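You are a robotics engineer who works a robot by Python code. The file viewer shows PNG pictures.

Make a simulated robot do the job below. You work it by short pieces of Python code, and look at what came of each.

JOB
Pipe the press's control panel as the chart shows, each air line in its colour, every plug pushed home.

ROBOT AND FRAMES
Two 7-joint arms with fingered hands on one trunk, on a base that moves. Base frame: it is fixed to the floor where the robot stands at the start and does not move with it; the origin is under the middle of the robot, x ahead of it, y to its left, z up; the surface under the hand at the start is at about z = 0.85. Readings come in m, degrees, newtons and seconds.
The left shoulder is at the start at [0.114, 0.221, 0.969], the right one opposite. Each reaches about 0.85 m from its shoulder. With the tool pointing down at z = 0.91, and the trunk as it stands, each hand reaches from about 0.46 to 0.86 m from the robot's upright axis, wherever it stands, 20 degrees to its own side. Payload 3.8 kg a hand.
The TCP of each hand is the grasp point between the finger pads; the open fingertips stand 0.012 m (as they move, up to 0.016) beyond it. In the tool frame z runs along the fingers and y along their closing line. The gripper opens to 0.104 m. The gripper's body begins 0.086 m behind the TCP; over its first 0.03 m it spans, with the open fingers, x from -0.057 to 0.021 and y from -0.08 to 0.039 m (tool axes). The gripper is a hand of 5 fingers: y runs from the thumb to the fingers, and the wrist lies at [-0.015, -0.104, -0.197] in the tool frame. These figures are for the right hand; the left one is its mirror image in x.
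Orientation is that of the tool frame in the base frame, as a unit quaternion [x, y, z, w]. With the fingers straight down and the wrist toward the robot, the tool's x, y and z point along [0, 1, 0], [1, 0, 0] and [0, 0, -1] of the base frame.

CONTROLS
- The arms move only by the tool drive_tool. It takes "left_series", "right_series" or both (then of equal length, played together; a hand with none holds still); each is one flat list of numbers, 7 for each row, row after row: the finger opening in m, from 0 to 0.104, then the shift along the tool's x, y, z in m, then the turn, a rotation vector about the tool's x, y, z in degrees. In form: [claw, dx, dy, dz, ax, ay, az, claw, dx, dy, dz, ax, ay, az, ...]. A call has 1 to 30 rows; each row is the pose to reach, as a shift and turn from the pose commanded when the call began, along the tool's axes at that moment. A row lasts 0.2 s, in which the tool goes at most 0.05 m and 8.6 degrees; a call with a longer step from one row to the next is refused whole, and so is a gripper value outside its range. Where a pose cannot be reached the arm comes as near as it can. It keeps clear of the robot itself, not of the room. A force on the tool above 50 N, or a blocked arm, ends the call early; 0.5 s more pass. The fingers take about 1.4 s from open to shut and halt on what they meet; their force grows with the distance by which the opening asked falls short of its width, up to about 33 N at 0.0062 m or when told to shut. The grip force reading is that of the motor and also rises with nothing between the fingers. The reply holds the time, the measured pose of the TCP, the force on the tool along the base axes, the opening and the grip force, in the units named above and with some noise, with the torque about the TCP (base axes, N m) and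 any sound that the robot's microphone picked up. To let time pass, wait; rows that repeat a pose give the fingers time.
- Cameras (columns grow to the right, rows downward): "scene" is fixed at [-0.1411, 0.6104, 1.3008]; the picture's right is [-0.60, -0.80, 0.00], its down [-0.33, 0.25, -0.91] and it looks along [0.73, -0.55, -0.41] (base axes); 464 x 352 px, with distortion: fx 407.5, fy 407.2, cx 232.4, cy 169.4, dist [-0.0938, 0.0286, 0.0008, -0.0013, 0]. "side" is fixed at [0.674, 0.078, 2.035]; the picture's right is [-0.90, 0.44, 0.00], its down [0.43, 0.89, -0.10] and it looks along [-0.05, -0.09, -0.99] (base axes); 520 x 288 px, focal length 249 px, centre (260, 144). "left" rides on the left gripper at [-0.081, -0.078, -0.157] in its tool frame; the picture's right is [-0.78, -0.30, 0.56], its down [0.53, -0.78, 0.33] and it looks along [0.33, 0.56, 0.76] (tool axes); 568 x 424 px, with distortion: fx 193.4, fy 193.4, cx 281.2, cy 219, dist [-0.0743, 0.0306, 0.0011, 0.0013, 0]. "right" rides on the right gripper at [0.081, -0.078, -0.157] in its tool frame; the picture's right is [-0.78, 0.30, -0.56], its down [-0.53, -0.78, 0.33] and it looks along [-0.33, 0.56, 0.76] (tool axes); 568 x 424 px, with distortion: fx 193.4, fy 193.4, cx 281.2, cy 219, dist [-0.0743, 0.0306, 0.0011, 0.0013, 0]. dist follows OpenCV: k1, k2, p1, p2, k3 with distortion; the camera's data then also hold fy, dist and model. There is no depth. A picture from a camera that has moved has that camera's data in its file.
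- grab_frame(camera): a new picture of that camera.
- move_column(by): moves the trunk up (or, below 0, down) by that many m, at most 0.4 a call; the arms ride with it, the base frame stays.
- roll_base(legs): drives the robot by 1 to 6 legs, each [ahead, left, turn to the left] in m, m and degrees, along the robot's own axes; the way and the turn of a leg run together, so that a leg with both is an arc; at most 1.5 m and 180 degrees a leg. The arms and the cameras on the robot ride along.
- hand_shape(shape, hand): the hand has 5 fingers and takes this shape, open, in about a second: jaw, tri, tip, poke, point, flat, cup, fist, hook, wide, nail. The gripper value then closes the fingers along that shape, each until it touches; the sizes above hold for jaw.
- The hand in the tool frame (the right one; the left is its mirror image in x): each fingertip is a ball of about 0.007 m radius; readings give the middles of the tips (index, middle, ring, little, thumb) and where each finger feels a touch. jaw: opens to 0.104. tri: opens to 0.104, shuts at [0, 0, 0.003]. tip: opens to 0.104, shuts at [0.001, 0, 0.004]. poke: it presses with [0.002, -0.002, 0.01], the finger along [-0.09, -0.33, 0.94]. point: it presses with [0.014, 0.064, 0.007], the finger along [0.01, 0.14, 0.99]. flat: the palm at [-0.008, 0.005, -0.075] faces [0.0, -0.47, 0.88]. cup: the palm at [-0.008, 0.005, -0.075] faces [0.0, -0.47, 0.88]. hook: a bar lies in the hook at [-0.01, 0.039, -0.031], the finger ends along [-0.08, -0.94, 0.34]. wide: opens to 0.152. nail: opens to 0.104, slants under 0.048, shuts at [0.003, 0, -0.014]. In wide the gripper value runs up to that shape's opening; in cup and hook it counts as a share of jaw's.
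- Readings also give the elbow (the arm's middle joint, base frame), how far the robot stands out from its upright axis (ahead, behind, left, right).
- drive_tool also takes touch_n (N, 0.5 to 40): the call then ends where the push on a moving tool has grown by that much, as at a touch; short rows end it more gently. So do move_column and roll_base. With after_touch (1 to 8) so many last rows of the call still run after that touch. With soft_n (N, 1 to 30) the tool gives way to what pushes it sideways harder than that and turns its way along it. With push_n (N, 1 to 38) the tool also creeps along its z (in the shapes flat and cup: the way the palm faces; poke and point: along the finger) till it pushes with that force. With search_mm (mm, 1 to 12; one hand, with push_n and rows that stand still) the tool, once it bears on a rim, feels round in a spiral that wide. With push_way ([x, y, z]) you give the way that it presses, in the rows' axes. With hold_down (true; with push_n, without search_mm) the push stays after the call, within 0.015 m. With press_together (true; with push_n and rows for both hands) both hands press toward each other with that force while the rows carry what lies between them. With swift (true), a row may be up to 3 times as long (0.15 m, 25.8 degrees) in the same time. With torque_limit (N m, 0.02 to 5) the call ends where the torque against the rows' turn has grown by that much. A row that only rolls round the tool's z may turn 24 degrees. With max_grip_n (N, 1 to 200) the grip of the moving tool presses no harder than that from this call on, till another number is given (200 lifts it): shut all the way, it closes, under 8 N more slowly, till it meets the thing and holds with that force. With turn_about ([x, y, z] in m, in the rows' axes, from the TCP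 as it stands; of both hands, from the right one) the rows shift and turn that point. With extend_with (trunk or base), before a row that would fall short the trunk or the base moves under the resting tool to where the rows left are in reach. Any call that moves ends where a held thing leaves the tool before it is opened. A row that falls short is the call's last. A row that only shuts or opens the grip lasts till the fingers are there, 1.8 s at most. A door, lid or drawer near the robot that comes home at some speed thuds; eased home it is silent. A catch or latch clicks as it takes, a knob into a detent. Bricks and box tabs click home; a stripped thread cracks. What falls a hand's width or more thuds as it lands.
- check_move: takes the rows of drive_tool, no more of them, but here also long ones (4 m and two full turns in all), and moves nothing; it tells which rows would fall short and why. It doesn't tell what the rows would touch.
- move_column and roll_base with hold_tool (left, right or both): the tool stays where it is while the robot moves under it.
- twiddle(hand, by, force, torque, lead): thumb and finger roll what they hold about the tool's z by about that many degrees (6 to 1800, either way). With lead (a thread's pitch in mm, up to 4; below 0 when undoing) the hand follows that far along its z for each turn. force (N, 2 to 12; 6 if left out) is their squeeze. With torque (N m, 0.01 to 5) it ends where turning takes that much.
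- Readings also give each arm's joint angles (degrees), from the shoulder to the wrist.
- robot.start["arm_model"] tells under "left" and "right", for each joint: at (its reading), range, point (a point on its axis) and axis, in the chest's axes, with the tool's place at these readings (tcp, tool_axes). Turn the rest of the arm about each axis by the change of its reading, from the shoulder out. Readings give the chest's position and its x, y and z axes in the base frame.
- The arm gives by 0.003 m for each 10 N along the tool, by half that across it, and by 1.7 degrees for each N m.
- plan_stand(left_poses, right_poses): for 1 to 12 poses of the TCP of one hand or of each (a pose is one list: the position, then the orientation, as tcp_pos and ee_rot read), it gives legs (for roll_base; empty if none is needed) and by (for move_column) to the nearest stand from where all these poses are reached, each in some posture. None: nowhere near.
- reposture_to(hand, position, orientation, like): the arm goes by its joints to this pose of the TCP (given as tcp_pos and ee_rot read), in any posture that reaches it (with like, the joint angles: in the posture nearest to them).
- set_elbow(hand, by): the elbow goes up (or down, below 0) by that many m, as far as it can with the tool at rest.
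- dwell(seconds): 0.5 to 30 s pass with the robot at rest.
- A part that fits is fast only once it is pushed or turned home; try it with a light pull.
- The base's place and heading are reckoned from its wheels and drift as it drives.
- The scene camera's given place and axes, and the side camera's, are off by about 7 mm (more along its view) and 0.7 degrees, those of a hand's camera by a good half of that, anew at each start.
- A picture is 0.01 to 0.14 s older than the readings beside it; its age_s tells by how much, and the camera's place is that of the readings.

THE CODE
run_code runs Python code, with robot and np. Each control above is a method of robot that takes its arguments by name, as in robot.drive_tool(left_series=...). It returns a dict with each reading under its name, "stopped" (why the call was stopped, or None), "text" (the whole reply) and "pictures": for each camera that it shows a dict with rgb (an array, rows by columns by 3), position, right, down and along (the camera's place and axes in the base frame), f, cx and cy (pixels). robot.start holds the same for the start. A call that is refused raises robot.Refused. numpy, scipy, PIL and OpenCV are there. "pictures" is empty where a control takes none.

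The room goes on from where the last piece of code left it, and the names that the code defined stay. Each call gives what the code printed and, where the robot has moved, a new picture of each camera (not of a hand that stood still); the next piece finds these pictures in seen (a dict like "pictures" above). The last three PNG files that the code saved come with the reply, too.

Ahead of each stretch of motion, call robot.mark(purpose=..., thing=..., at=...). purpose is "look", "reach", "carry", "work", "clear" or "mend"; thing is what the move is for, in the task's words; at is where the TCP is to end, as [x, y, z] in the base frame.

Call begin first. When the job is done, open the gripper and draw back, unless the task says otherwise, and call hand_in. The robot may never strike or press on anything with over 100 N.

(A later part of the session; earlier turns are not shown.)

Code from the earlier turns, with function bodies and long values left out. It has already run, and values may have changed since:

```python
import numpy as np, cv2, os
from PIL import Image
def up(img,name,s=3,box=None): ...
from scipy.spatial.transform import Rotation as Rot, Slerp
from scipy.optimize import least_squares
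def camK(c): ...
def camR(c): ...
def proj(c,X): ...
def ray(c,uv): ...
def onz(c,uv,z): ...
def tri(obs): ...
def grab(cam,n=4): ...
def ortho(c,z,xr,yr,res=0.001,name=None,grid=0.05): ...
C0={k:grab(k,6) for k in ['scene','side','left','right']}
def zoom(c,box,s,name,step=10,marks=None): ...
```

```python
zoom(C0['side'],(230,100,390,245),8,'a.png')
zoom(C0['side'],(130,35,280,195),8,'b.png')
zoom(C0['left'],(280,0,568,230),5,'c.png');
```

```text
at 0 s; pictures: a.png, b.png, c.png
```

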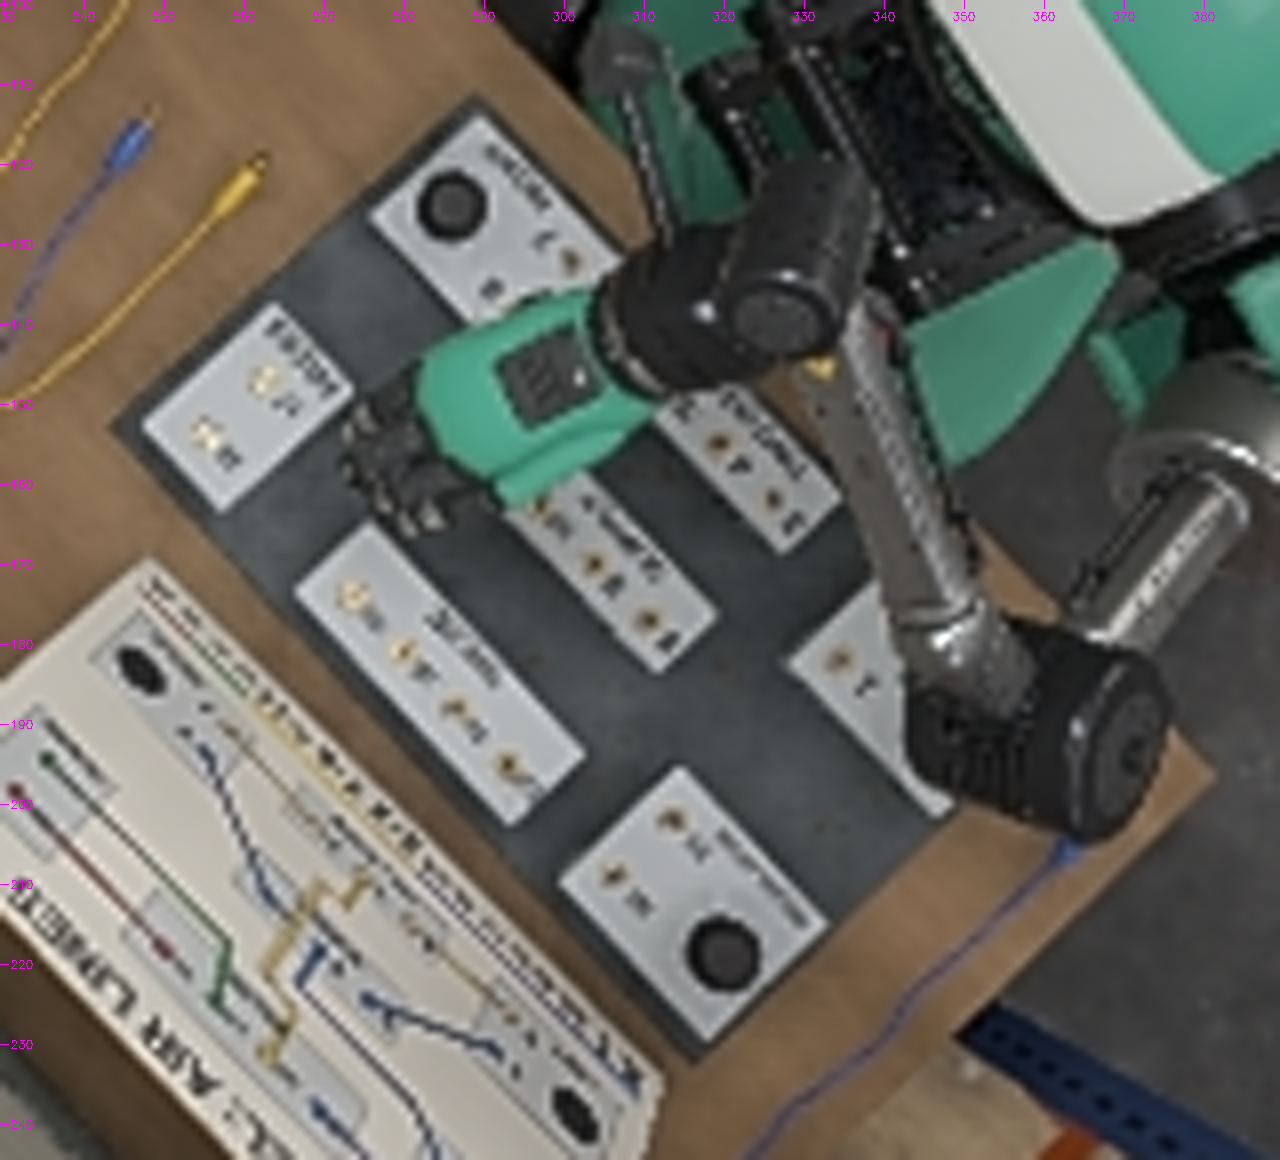

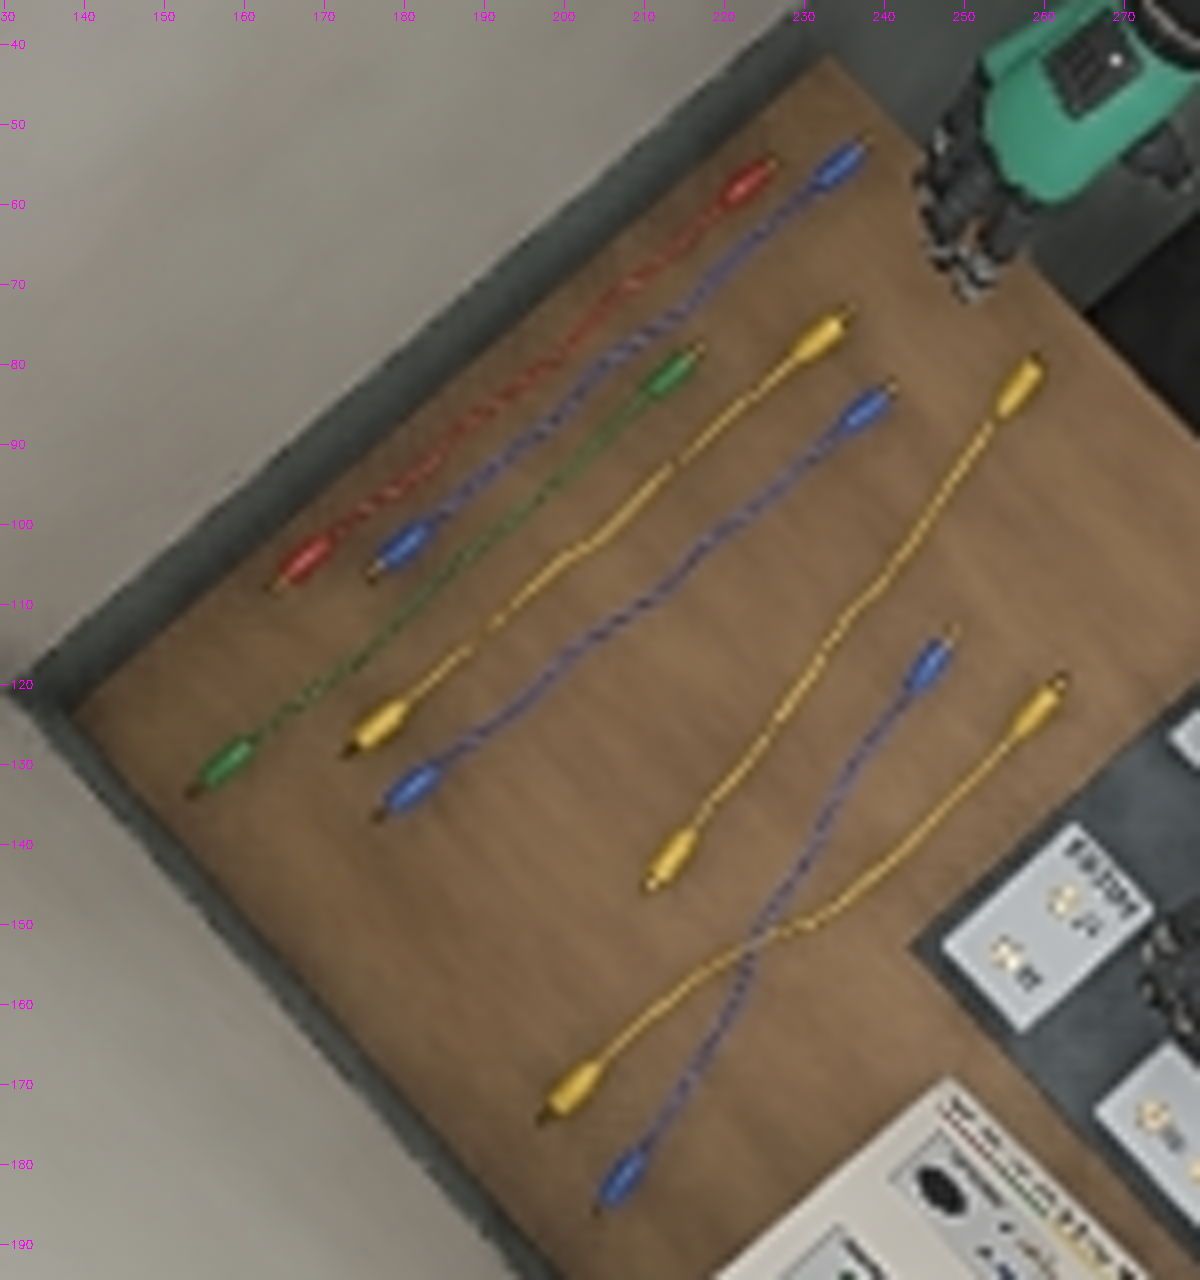

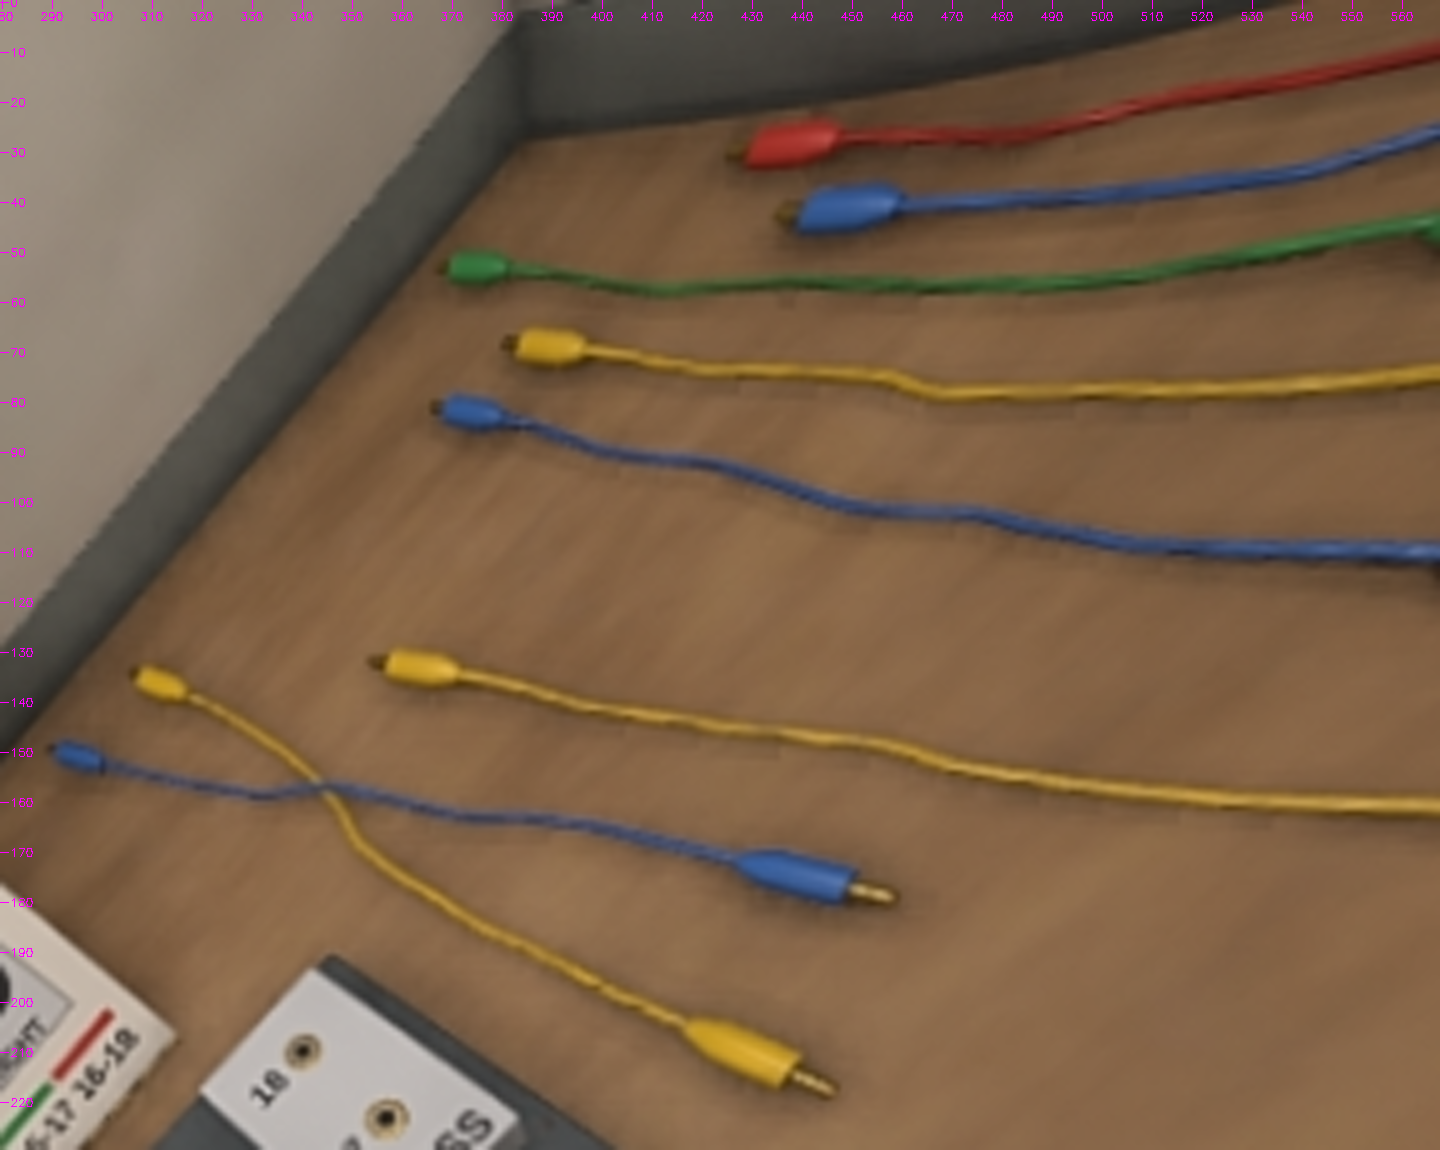

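```python
zoom(C0['scene'],(220,85,410,175),7,'a.png')
zoom(C0['scene'],(15,45,200,230),7,'b.png')
up(C0['right']['rgb'],'c.png',2.5)
```

```text
at 0 s; pictures: a.png, b.png, c.png
```

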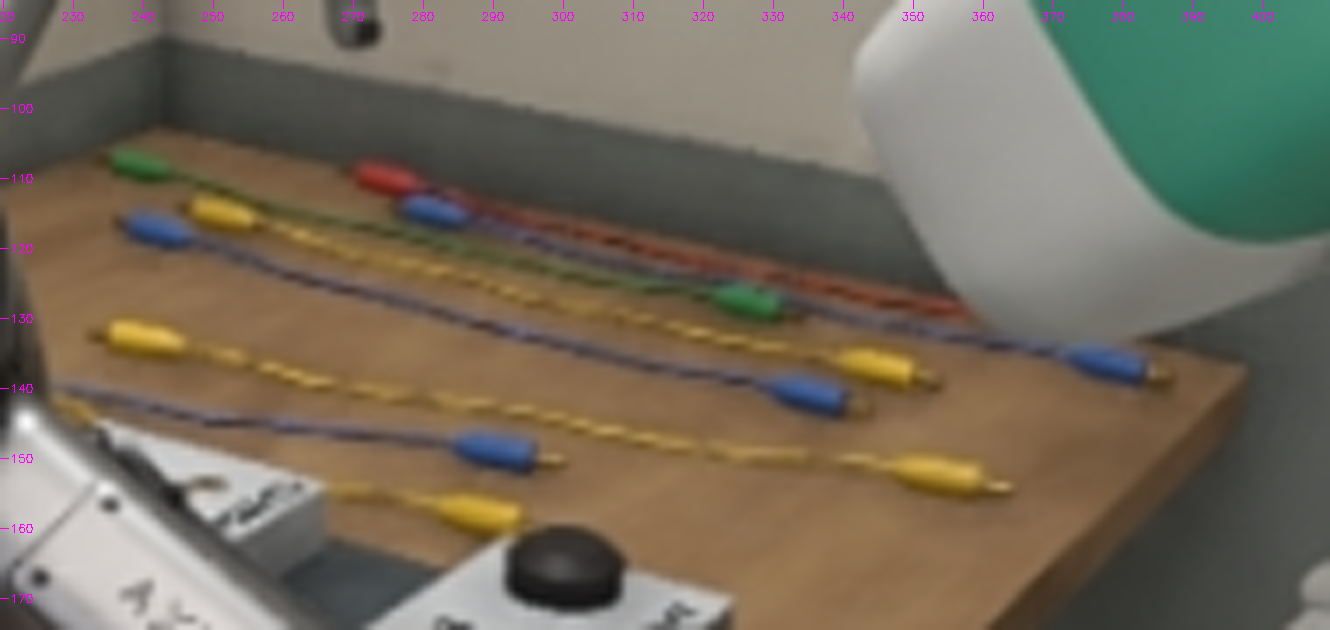

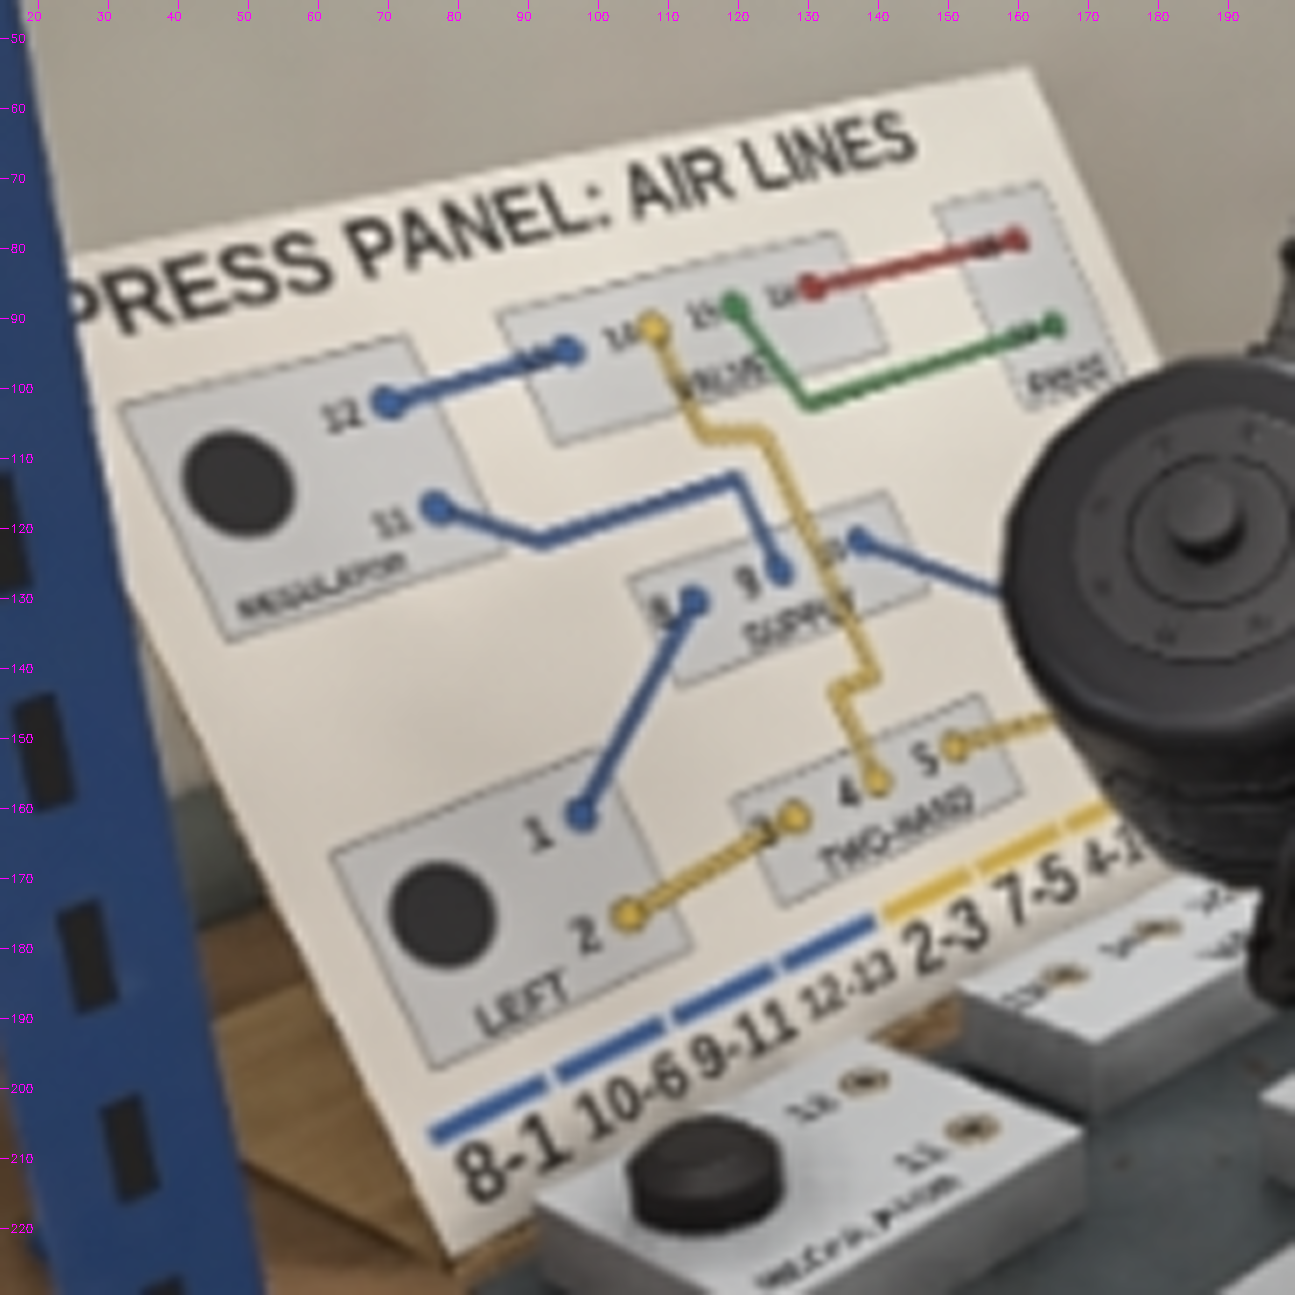

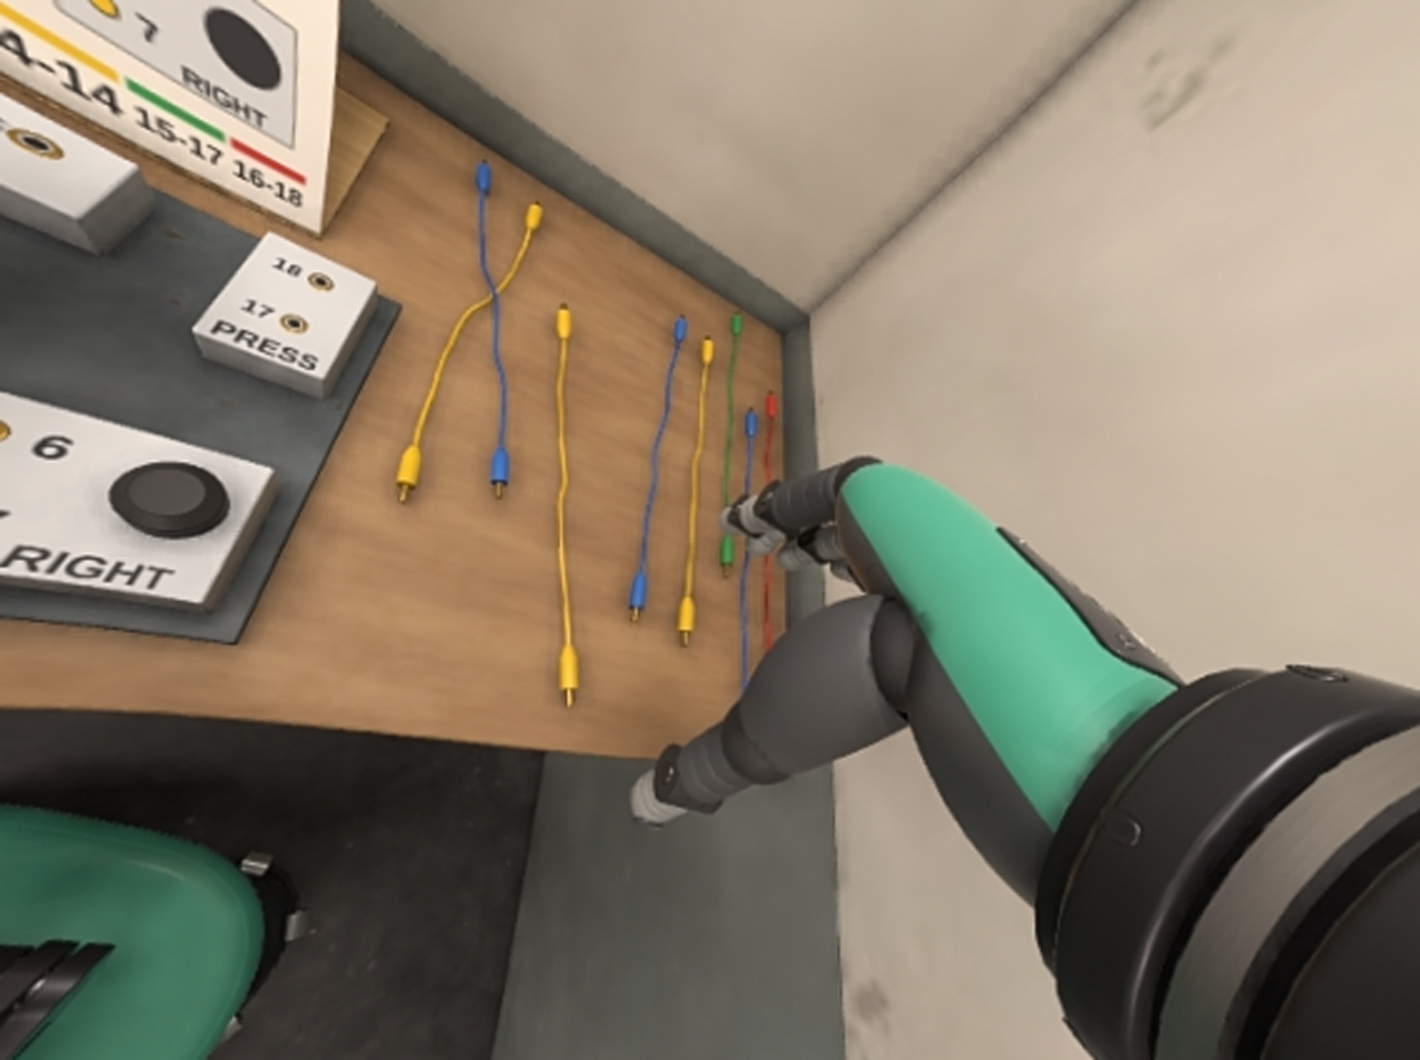

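```python
def Z(box,s,d): return {k:(box[0]+v[0]/s-.5,box[1]+v[1]/s-.5) for k,v in d.items()}
obs={}
obs['left']=Z((200,170),5,dict(p18=(703,201),p17=(787,268),p16=(492,421),p15=(426,491),p14=(362,557),p10=(609,708),p8=(445,862),p12=(189,746),p11=(227,838),p6=(945,698),p7=(1078,833),p5=(821,997),p4=(715,1084),p3=(614,1167),p1=(376,1195),
 cPfr=(713,117),cPfl=(599,240),cPnl=(786,406),cPnr=(920,267),cRfl=(845,680),cRfr=(1123,415),cRnl=(1103,961),cVfr=(506,345),cVnr=(589,439),cSfr=(628,624),cSnr=(718,741),cSfl=(382,858),cSnl=(450,986),cTfr=(835,887),cTnr=(973,1063),cTfl=(531,1148),cGfl=(54,829),cGnl=(116,1026),cGnr=(280,860),cLfr=(384,1093),bfr=(733,103)))
obs['left'].update(Z((280,0),5,dict(tB1n=(896,897),tY1n=(836,1090),mB1f=(77,756),mY1f=(160,684),mY2f=(420,667),mB2f=(471,412),mY3f=(550,347),mGf=(477,268),mB3f=(848,208),mRf=(792,144),mB1n=(802,877),mY1n=(747,1052))))
obs['right']=Z((0,30),4,dict(p16=(57,110),p18=(513,330),p17=(470,397),cPfl=(430,251),cPfr=(603,332),cPnr=(517,485),cPnl=(307,407),cVfr=(220,147),cVnr=(124,230),cRfr=(438,632),cRnr=(324,844),bfr=(643,369),bnr=(379,910),
 tY1n=(643,684),tB1n=(798,676),tY2n=(911,1009),tB2n=(1016,874),tY3n=(1096,913),tGn=(1161,802),mB1f=(773,163),mY1f=(855,225),mY2f=(902,397),mB2f=(1089,408),mY3f=(1132,441),mGf=(1179,399),mB3f=(1202,558),mRf=(1234,527),
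 mY1n=(655,627),mB1n=(800,626),mY2n=(910,950),mB2n=(1021,826),mY3n=(1099,864),mGn=(1163,762)))
obs['scene']=Z((70,130),5,dict(p12=(343,347),p11=(420,381),p13=(485,272),p14=(551,237),p8=(695,345),p9=(762,304),p3=(898,422),p1=(679,495),p2=(775,537),p6=(1052,236),p17=(897,121),
 cGfl=(105,436),cGnl=(270,515),cGnr=(499,384),cLfl=(440,605),cLnl=(641,709),cLnr=(858,538),cLfr=(667,453),cSfl=(625,355),cSnl=(718,395),cTfl=(824,437),cTnl=(931,479),cVfl=(410,282),cVnl=(508,320),cRnr=(1273,203),cPnr=(982,121),bnl=(647,833),bfl=(62,502),bnr=(1306,258),tB4n=(470,906),mB4n=(398,866)))
obs['scene'].update(Z((220,85),7,dict(mGf=(139,165),mY3f=(222,214),mB2f=(157,230),mRf=(387,178),mB3f=(434,212),mY2f=(145,339),mGn=(749,301),mY3n=(879,367),mB2n=(810,395),mB3n=(1109,364),mY2n=(941,475),mB1n=(498,451),mY1n=(482,513),tY2n=(1014,488),tB1n=(567,460),tY3n=(941,382),tB2n=(872,408),tB3n=(1172,377))))
obs['side']=Z((230,100),8,dict(p17=(264,381),p18=(207,436),p16=(352,596),p15=(403,652),p14=(456,708),p13=(508,765),p10=(541,508),p9=(595,564),p8=(648,620),p4=(720,443),p3=(773,499),p1=(839,660),p7=(571,260),p11=(672,820),p12=(613,876),
 cPfr=(142,427),cPfl=(221,513),cPnl=(354,389),cPnr=(274,302),cVfr=(294,592),cVnr=(369,521),cVnl=(586,755),cVfl=(511,827),cGfr=(558,880),cGnr=(680,766),cGnl=(829,925),cGfl=(708,1042),cSfl=(658,674),cSnl=(718,615),cTfl=(783,553),cTnl=(843,496),cRfr=(370,215),cRnr=(481,112),cLfr=(786,663),bfr=(108,427),bnr=(476,91),bfl=(695,1064)))
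obs['side'].update(Z((130,35),8,dict(mRn=(745,183),mB3n=(839,167),mGn=(671,374),mY3n=(819,340),mB2n=(865,409),mY2n=(1019,388),mB1n=(930,664),mY1n=(1036,708),mRf=(305,561),mB3f=(403,547),mGf=(227,763),mY3f=(379,725),mB2f=(412,788),mY2f=(672,859),mY1f=(573,1090),mB1f=(622,1181))))
obs['side']['mB4f']=(120+947/5-.5,20+1196/5-.5)
names=sorted({k for o in obs.values() for k in o})
cams=['scene','side','left','right']
def adj(c,d):
    c=dict(c); R=camR(c); R2=Rot.from_rotvec(d[3:]).as_matrix().T@R
    c['position']=c['position']+R.T@d[:3]; c['right'],c['down'],c['along']=R2
    return c
zi={'p':0,'c':0,'b':1,'t':2,'m':2}
z0=[0.88,0.853,0.857]
x0=[]
for n in names:
    k=[k for k in cams if n in obs[k]][0]; x0+=list(onz(C0[k],obs[k][n],z0[zi[n[0]]])[0][:2])
def res(x):
    r=[]; zz=x[24:27]; XY=x[27:].reshape(-1,2)
    for i,k in enumerate(cams):
        d=x[6*i:6*i+6]; c=adj(C0[k],d); s=1 if i<2 else .55
        r+=list(d[:3]/(np.array([.004,.004,.007])*s))+list(d[3:]/(np.radians(.45)*s))
        ns=list(obs[k]); X=np.array([[*XY[names.index(n)],zz[zi[n[0]]]] for n in ns])
        w=np.array([1/.3 if n[0] in 'pc' else 1/.6 for n in ns])
        r+=list(((proj(c,X)-np.array([obs[k][n] for n in ns]))*w[:,None]).ravel())
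    return np.array(r)
sol=least_squares(res,np.r_[np.zeros(24),z0,x0],loss='soft_l1')
x=sol.x; print('rms',np.sqrt(np.mean(sol.fun**2)),'z',x[24:27])
DC={k:x[6*i:6*i+6] for i,k in enumerate(cams)}
for k in cams: print(k,DC[k][:3]*1000,np.degrees(DC[k][3:]))
W={n:np.array([*x[27:].reshape(-1,2)[i],x[24+zi[n[0]]]]) for i,n in enumerate(names)}
d=W['cGnl']-W['cPnr']; 
d=W['p13']-W['p16']; TH=np.arctan2(d[1],d[0])-np.pi/2; print(np.degrees(TH))
d=W['bnl']-W['bnr']; print(np.degrees(np.arctan2(d[1],d[0])-np.pi/2))
d=W['bfl']-W['bfr']; TH=np.arctan2(d[1],d[0])-np.pi/2;print(np.degrees(TH))
RT=Rot.from_euler('z',TH).as_matrix()
for n in names: print(n,W[n],RT.T@W[n])
```

```text
rms 0.5135147579041375 z [0.8909 0.8598 0.8639]
scene [-5.1455 -3.3565  4.5238] [-0.6535  0.11   -0.8232]
side [-0.3027 -1.1861 -3.746 ] [ 0.0114 -0.1568 -0.3642]
left [0.4992 1.4193 6.5107] [-0.1354 -0.2226  0.1017]
right [ 0.7002  0.6429 -1.8319] [-0.0726 -0.2079 -0.0816]
17.088169324872293
17.276171191746666
17.279229556944575
bfl [0.5665 0.4452 0.8598] [0.6731 0.2569 0.8598]
bfr [ 0.7148 -0.0315  0.8598] [ 0.6731 -0.2424  0.8598]
bnl [0.2802 0.3583 0.8598] [0.374  0.2589 0.8598]
bnr [ 0.4289 -0.1197  0.8598] [ 0.374  -0.2417  0.8598]
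cGfl [0.5561 0.4273 0.8909] [0.6579 0.2429 0.8909]
cGfr [0.5928 0.3122 0.8909] [0.6587 0.122  0.8909]
cGnl [0.4671 0.3981 0.8909] [0.5643 0.2413 0.8909]
cGnr [0.5037 0.2847 0.8909] [0.5655 0.1222 0.8909]
cLfl [0.3835 0.3733 0.8909] [0.477  0.2426 0.8909]
cLfr [0.4196 0.2591 0.8909] [0.4776 0.1227 0.8909]
cLnl [0.2989 0.3476 0.8909] [0.3887 0.2431 0.8909]
cLnr [0.3333 0.2353 0.8909] [0.3881 0.1257 0.8909]
cPfl [0.6747 0.0438 0.8909] [ 0.6572 -0.1585  0.8909]
cPfr [ 0.6947 -0.0218  0.8909] [ 0.6568 -0.2272  0.8909]
cPnl [0.5754 0.0129 0.8909] [ 0.5532 -0.1586  0.8909]
cPnr [ 0.5957 -0.0523  0.8909] [ 0.5533 -0.2268  0.8909]
cRfl [0.4875 0.0388 0.8909] [ 0.477  -0.1078  0.8909]
cRfr [ 0.5228 -0.0748  0.8909] [ 0.477  -0.2267  0.8909]
cRnl [0.4029 0.0125 0.8909] [ 0.3884 -0.1077  0.8909]
cRnr [ 0.4384 -0.1013  0.8909] [ 0.3886 -0.2269  0.8909]
cSfl [0.491  0.2331 0.8909] [0.5381 0.0767 0.8909]
cSfr [0.5316 0.0999 0.8909] [ 0.5373 -0.0625  0.8909]
cSnl [0.4442 0.2187 0.8909] [0.4891 0.0769 0.8909]
cSnr [0.4854 0.0864 0.8909] [ 0.4892 -0.0616  0.8909]
cTfl [0.3949 0.2038 0.8909] [0.4376 0.0773 0.8909]
cTfr [0.4365 0.071  0.8909] [ 0.4379 -0.0619  0.8909]
cTnl [0.348  0.1896 0.8909] [0.3886 0.0777 0.8909]
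cTnr [0.3896 0.0567 0.8909] [ 0.3888 -0.0616  0.8909]
cVfl [0.6027 0.2744 0.8909] [0.657  0.083  0.8909]
cVfr [0.656  0.1018 0.8909] [ 0.6566 -0.0977  0.8909]
cVnl [0.5468 0.2566 0.8909] [0.5984 0.0826 0.8909]
cVnr [0.6005 0.0843 0.8909] [ 0.5985 -0.0979  0.8909]
mB1f [0.9235 0.021  0.8639] [ 0.888  -0.2542  0.8639]
mB1n [ 0.6301 -0.1781  0.8639] [ 0.5488 -0.3572  0.8639]
mB2f [ 0.9413 -0.2435  0.8639] [ 0.8265 -0.5121  0.8639]
mB2n [ 0.5991 -0.3366  0.8639] [ 0.4721 -0.4994  0.8639]
mB3f [ 0.8859 -0.3813  0.8639] [ 0.7327 -0.6273  0.8639]
mB3n [ 0.5477 -0.4843  0.8639] [ 0.3791 -0.6251  0.8639]
mB4f [0.6484 0.5313 0.8639] [0.777  0.3147 0.8639]
mB4n [0.3075 0.4292 0.8639] [0.4211 0.3185 0.8639]
mGf [ 1.0351 -0.3046  0.8639] [ 0.8979 -0.5983  0.8639]
mGn [ 0.696  -0.4085  0.8639] [ 0.5433 -0.5968  0.8639]
mRf [ 0.9431 -0.3991  0.8639] [ 0.782  -0.6612  0.8639]
mRn [ 0.6049 -0.5001  0.8639] [ 0.429  -0.6572  0.8639]
mY1f [ 0.9279 -0.0397  0.8639] [ 0.8742 -0.3135  0.8639]
mY1n [ 0.5852 -0.1262  0.8639] [ 0.5213 -0.2943  0.8639]
mY2f [ 0.8186 -0.1393  0.8639] [ 0.7403 -0.3762  0.8639]
mY2n [ 0.508  -0.3101  0.8639] [ 0.393  -0.447   0.8639]
mY3f [ 0.9431 -0.2869  0.8639] [ 0.8153 -0.554   0.8639]
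mY3n [ 0.6049 -0.3904  0.8639] [ 0.4616 -0.5525  0.8639]
p1 [0.3927 0.2718 0.8909] [0.4557 0.1429 0.8909]
p10 [0.5084 0.1194 0.8909] [ 0.5209 -0.037   0.8909]
p11 [0.5204 0.3111 0.8909] [0.5893 0.1424 0.8909]
p12 [0.5637 0.3242 0.8909] [0.6346 0.1421 0.8909]
p13 [0.5908 0.2433 0.8909] [0.6364 0.0569 0.8909]
p14 [0.6036 0.2024 0.8909] [0.6365 0.014  0.8909]
p15 [0.6158 0.1615 0.8909] [ 0.636  -0.0287  0.8909]
p16 [0.6285 0.1205 0.8909] [ 0.6359 -0.0716  0.8909]
p17 [ 0.6204 -0.0139  0.8909] [ 0.5883 -0.1975  0.8909]
p18 [ 0.6639 -0.0003  0.8909] [ 0.6338 -0.1975  0.8909]
p2 [0.3509 0.2587 0.8909] [0.4119 0.1428 0.8909]
p3 [0.3858 0.175  0.8909] [0.4204 0.0525 0.8909]
p4 [0.399  0.1323 0.8909] [0.4203 0.0078 0.8909]
p5 [0.412  0.0894 0.8909] [ 0.42   -0.037   0.8909]
p6 [0.4723 0.0139 0.8909] [ 0.4551 -0.127   0.8909]
p7 [0.4302 0.0007 0.8909] [ 0.411  -0.1271  0.8909]
p8 [0.4819 0.2048 0.8909] [0.521  0.0525 0.8909]
p9 [0.4953 0.1615 0.8909] [0.5209 0.0071 0.8909]
tB1n [ 0.6059 -0.192   0.8639] [ 0.5216 -0.3633  0.8639]
tB2n [ 0.5722 -0.3453  0.8639] [ 0.4438 -0.4997  0.8639]
tB3n [ 0.5197 -0.4925  0.8639] [ 0.3499 -0.6246  0.8639]
tB4n [0.2804 0.4195 0.8639] [0.3924 0.3173 0.8639]
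tGn [ 0.6675 -0.4166  0.8639] [ 0.5136 -0.596   0.8639]
tY1n [ 0.5592 -0.1379  0.8639] [ 0.493  -0.2978  0.8639]
tY2n [ 0.4826 -0.3236  0.8639] [ 0.3647 -0.4523  0.8639]
tY3n [ 0.5767 -0.3995  0.8639] [ 0.432  -0.5527  0.8639]
at 0 s; pictures: none, as the robot has not moved
```

```python
robot.mark(purpose='reach',thing='air line plug',at=[0.4823,-0.2985,1.0895])
r=robot.hand_shape(shape='tip',hand='right'); print(r['text'])
```

```text
t: 0.9
left_tcp_pos: [0.5451, 0.0495, 1.0957]
left_ee_rot: [0.707, 0.707, 0.0, -0.001]
left_force: [-0.1, 0.0, 0.7]
left_wrist_torque: [-0.05, 0.0, -0.02]
left_opening: 0.1038
left_finger_force: 0.0
left_shape: jaw
left_fingertips: [[-0.0064, 0.0586, 0.0027], [0.0109, 0.0595, 0.0032], [0.0281, 0.061, 0.0003], [0.0436, 0.0579, -0.0193], [-0.0002, -0.0581, 0.0022]]
left_joint angles: [131.5, 21.5, -56.8, 88.4, 71.6, -115.2, 58.1]
left_elbow: [0.3722, 0.3036, 1.0787]
right_tcp_pos: [0.4822, -0.2985, 1.0895]
right_ee_rot: [0.707, 0.707, -0.001, 0.0]
right_force: [1.0, -0.2, -0.4]
right_wrist_torque: [0.0, -0.01, -0.01]
right_opening: 0.103
right_finger_force: 0.0
right_shape: tip
right_fingertips: [[-0.0003, 0.058, 0.003], [-0.009, -0.0037, -0.0417], [-0.0249, -0.0082, -0.0492], [-0.0358, -0.0088, -0.0563], [0.0004, -0.0598, 0.0021]]
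right_joint angles: [25.8, 121.1, 36.0, 105.7, 114.7, -82.4, 31.9]
right_elbow: [0.1269, -0.4624, 1.1354]
trunk travel left (down, up): [-0.075, 0.381]
robot x, y, heading: [-0.0014, 0.0004, 0.0]
stands out: [0.621, 0.316, 0.382, 0.541]
chest position: [0.0769, -0.0007, 0.9839]
chest axes: [[0.9295, 0.0, -0.3689], [0.0, 1.0, 0.0001], [0.3689, -0.0001, 0.9295]]
at 1 s; pictures: scene, side
```

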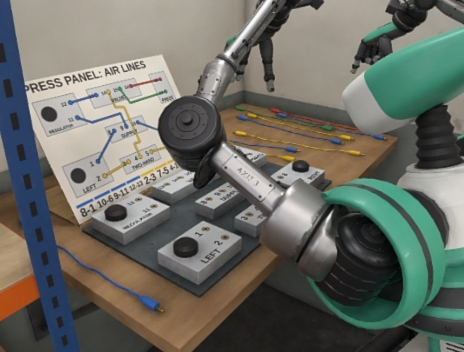

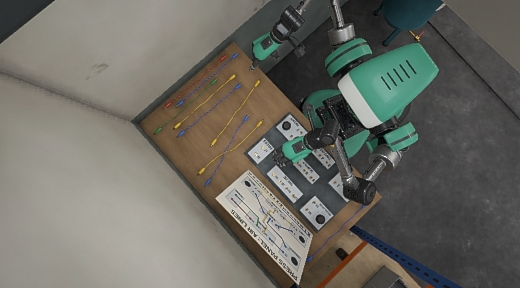

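```python
C1={k:grab(k,6) for k in ['scene','side','right']}
zoom(C1['right'],(230,130,480,360),5,'a.png')
zoom(C1['scene'],(320,0,464,100),8,'b.png')
up(C1['side']['rgb'],'c.png',2.7)
A={k:adj(C0[k],DC[k]) for k in cams}
def B(X): return np.array(X)@RT     # base -> bench
def Wd(X): return np.array(X)@RT.T  # bench -> base
# table corners
for n,uv in dict(nr=(130+828/8-.5,35+55/8-.5),fr=(130+72/8-.5,35+717/8-.5),nl=(230+1216/8-.5,100+775/8-.5)).items():
    print(n,B(onz(A['side'],uv,0.856)[0]))
print('nr scene',B(onz(A['scene'],(220+1247/7-.5,85+370/7-.5),0.856)[0]))
# wall corner, top of dark band
X,e=tri([(A['side'],(130+25/8-.5,35+680/8-.5)),(A['right'],(1296/4-.5,30+382/4-.5)),(A['scene'],(220+163/7-.5,85+37/7-.5)),(A['left'],(280+520/5-.5,22/5-.5))]); print('wall corner',B(X),e)
# chart corners
X,e=tri([(A['side'],(120+478/5-.5,20+890/5-.5)),(A['scene'],(15+1030/7-.5,45+66/7-.5)),(A['left'],(617/3-.5,347/3-.5))]); print('chart tr',B(X),e)
X,e=tri([(A['side'],(230+150/8-.5,100+558/8-.5)),(A['right'],(513/4-.5,30+257/4-.5)),(A['left'],(200+578/5-.5,170+185/5-.5))]); print('chart br',B(X),e)
X,e=tri([(A['side'],(230+665/8-.5,100+1075/8-.5)),(A['scene'],(15+452/7-.5,45+1260/7-.5)),(A['left'],(200+75/5-.5,170+772/5-.5))]); print('chart bl',B(X),e)
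```

```text
nr [ 0.3339 -0.6875  0.856 ]
fr [ 0.9485 -0.6867  0.856 ]
nl [0.3356 0.3466 0.856 ]
nr scene [ 0.3297 -0.6796  0.856 ]
wall corner [ 0.9454 -0.6943  0.9099] [array([-0.3801,  0.8416]), array([-0.969 ,  0.1966]), array([ 0.9603, -0.2491]), array([ 0.7151, -1.5649])]
chart tr [ 0.8542 -0.1646  1.1227] [array([0.1497, 0.1645]), array([0.0974, 0.2827]), array([-0.1403, -0.6252])]
chart br [ 0.7068 -0.1694  0.8592] [array([-0.2187, -0.1509]), array([-0.5941,  0.0658]), array([-0.2441,  0.0037])]
chart bl [0.6906 0.2492 0.8612] [array([-0.1878,  0.2893]), array([0.7649, 0.1718]), array([-0.2106,  0.3582])]
at 1 s; pictures: a.png, b.png, c.png
```

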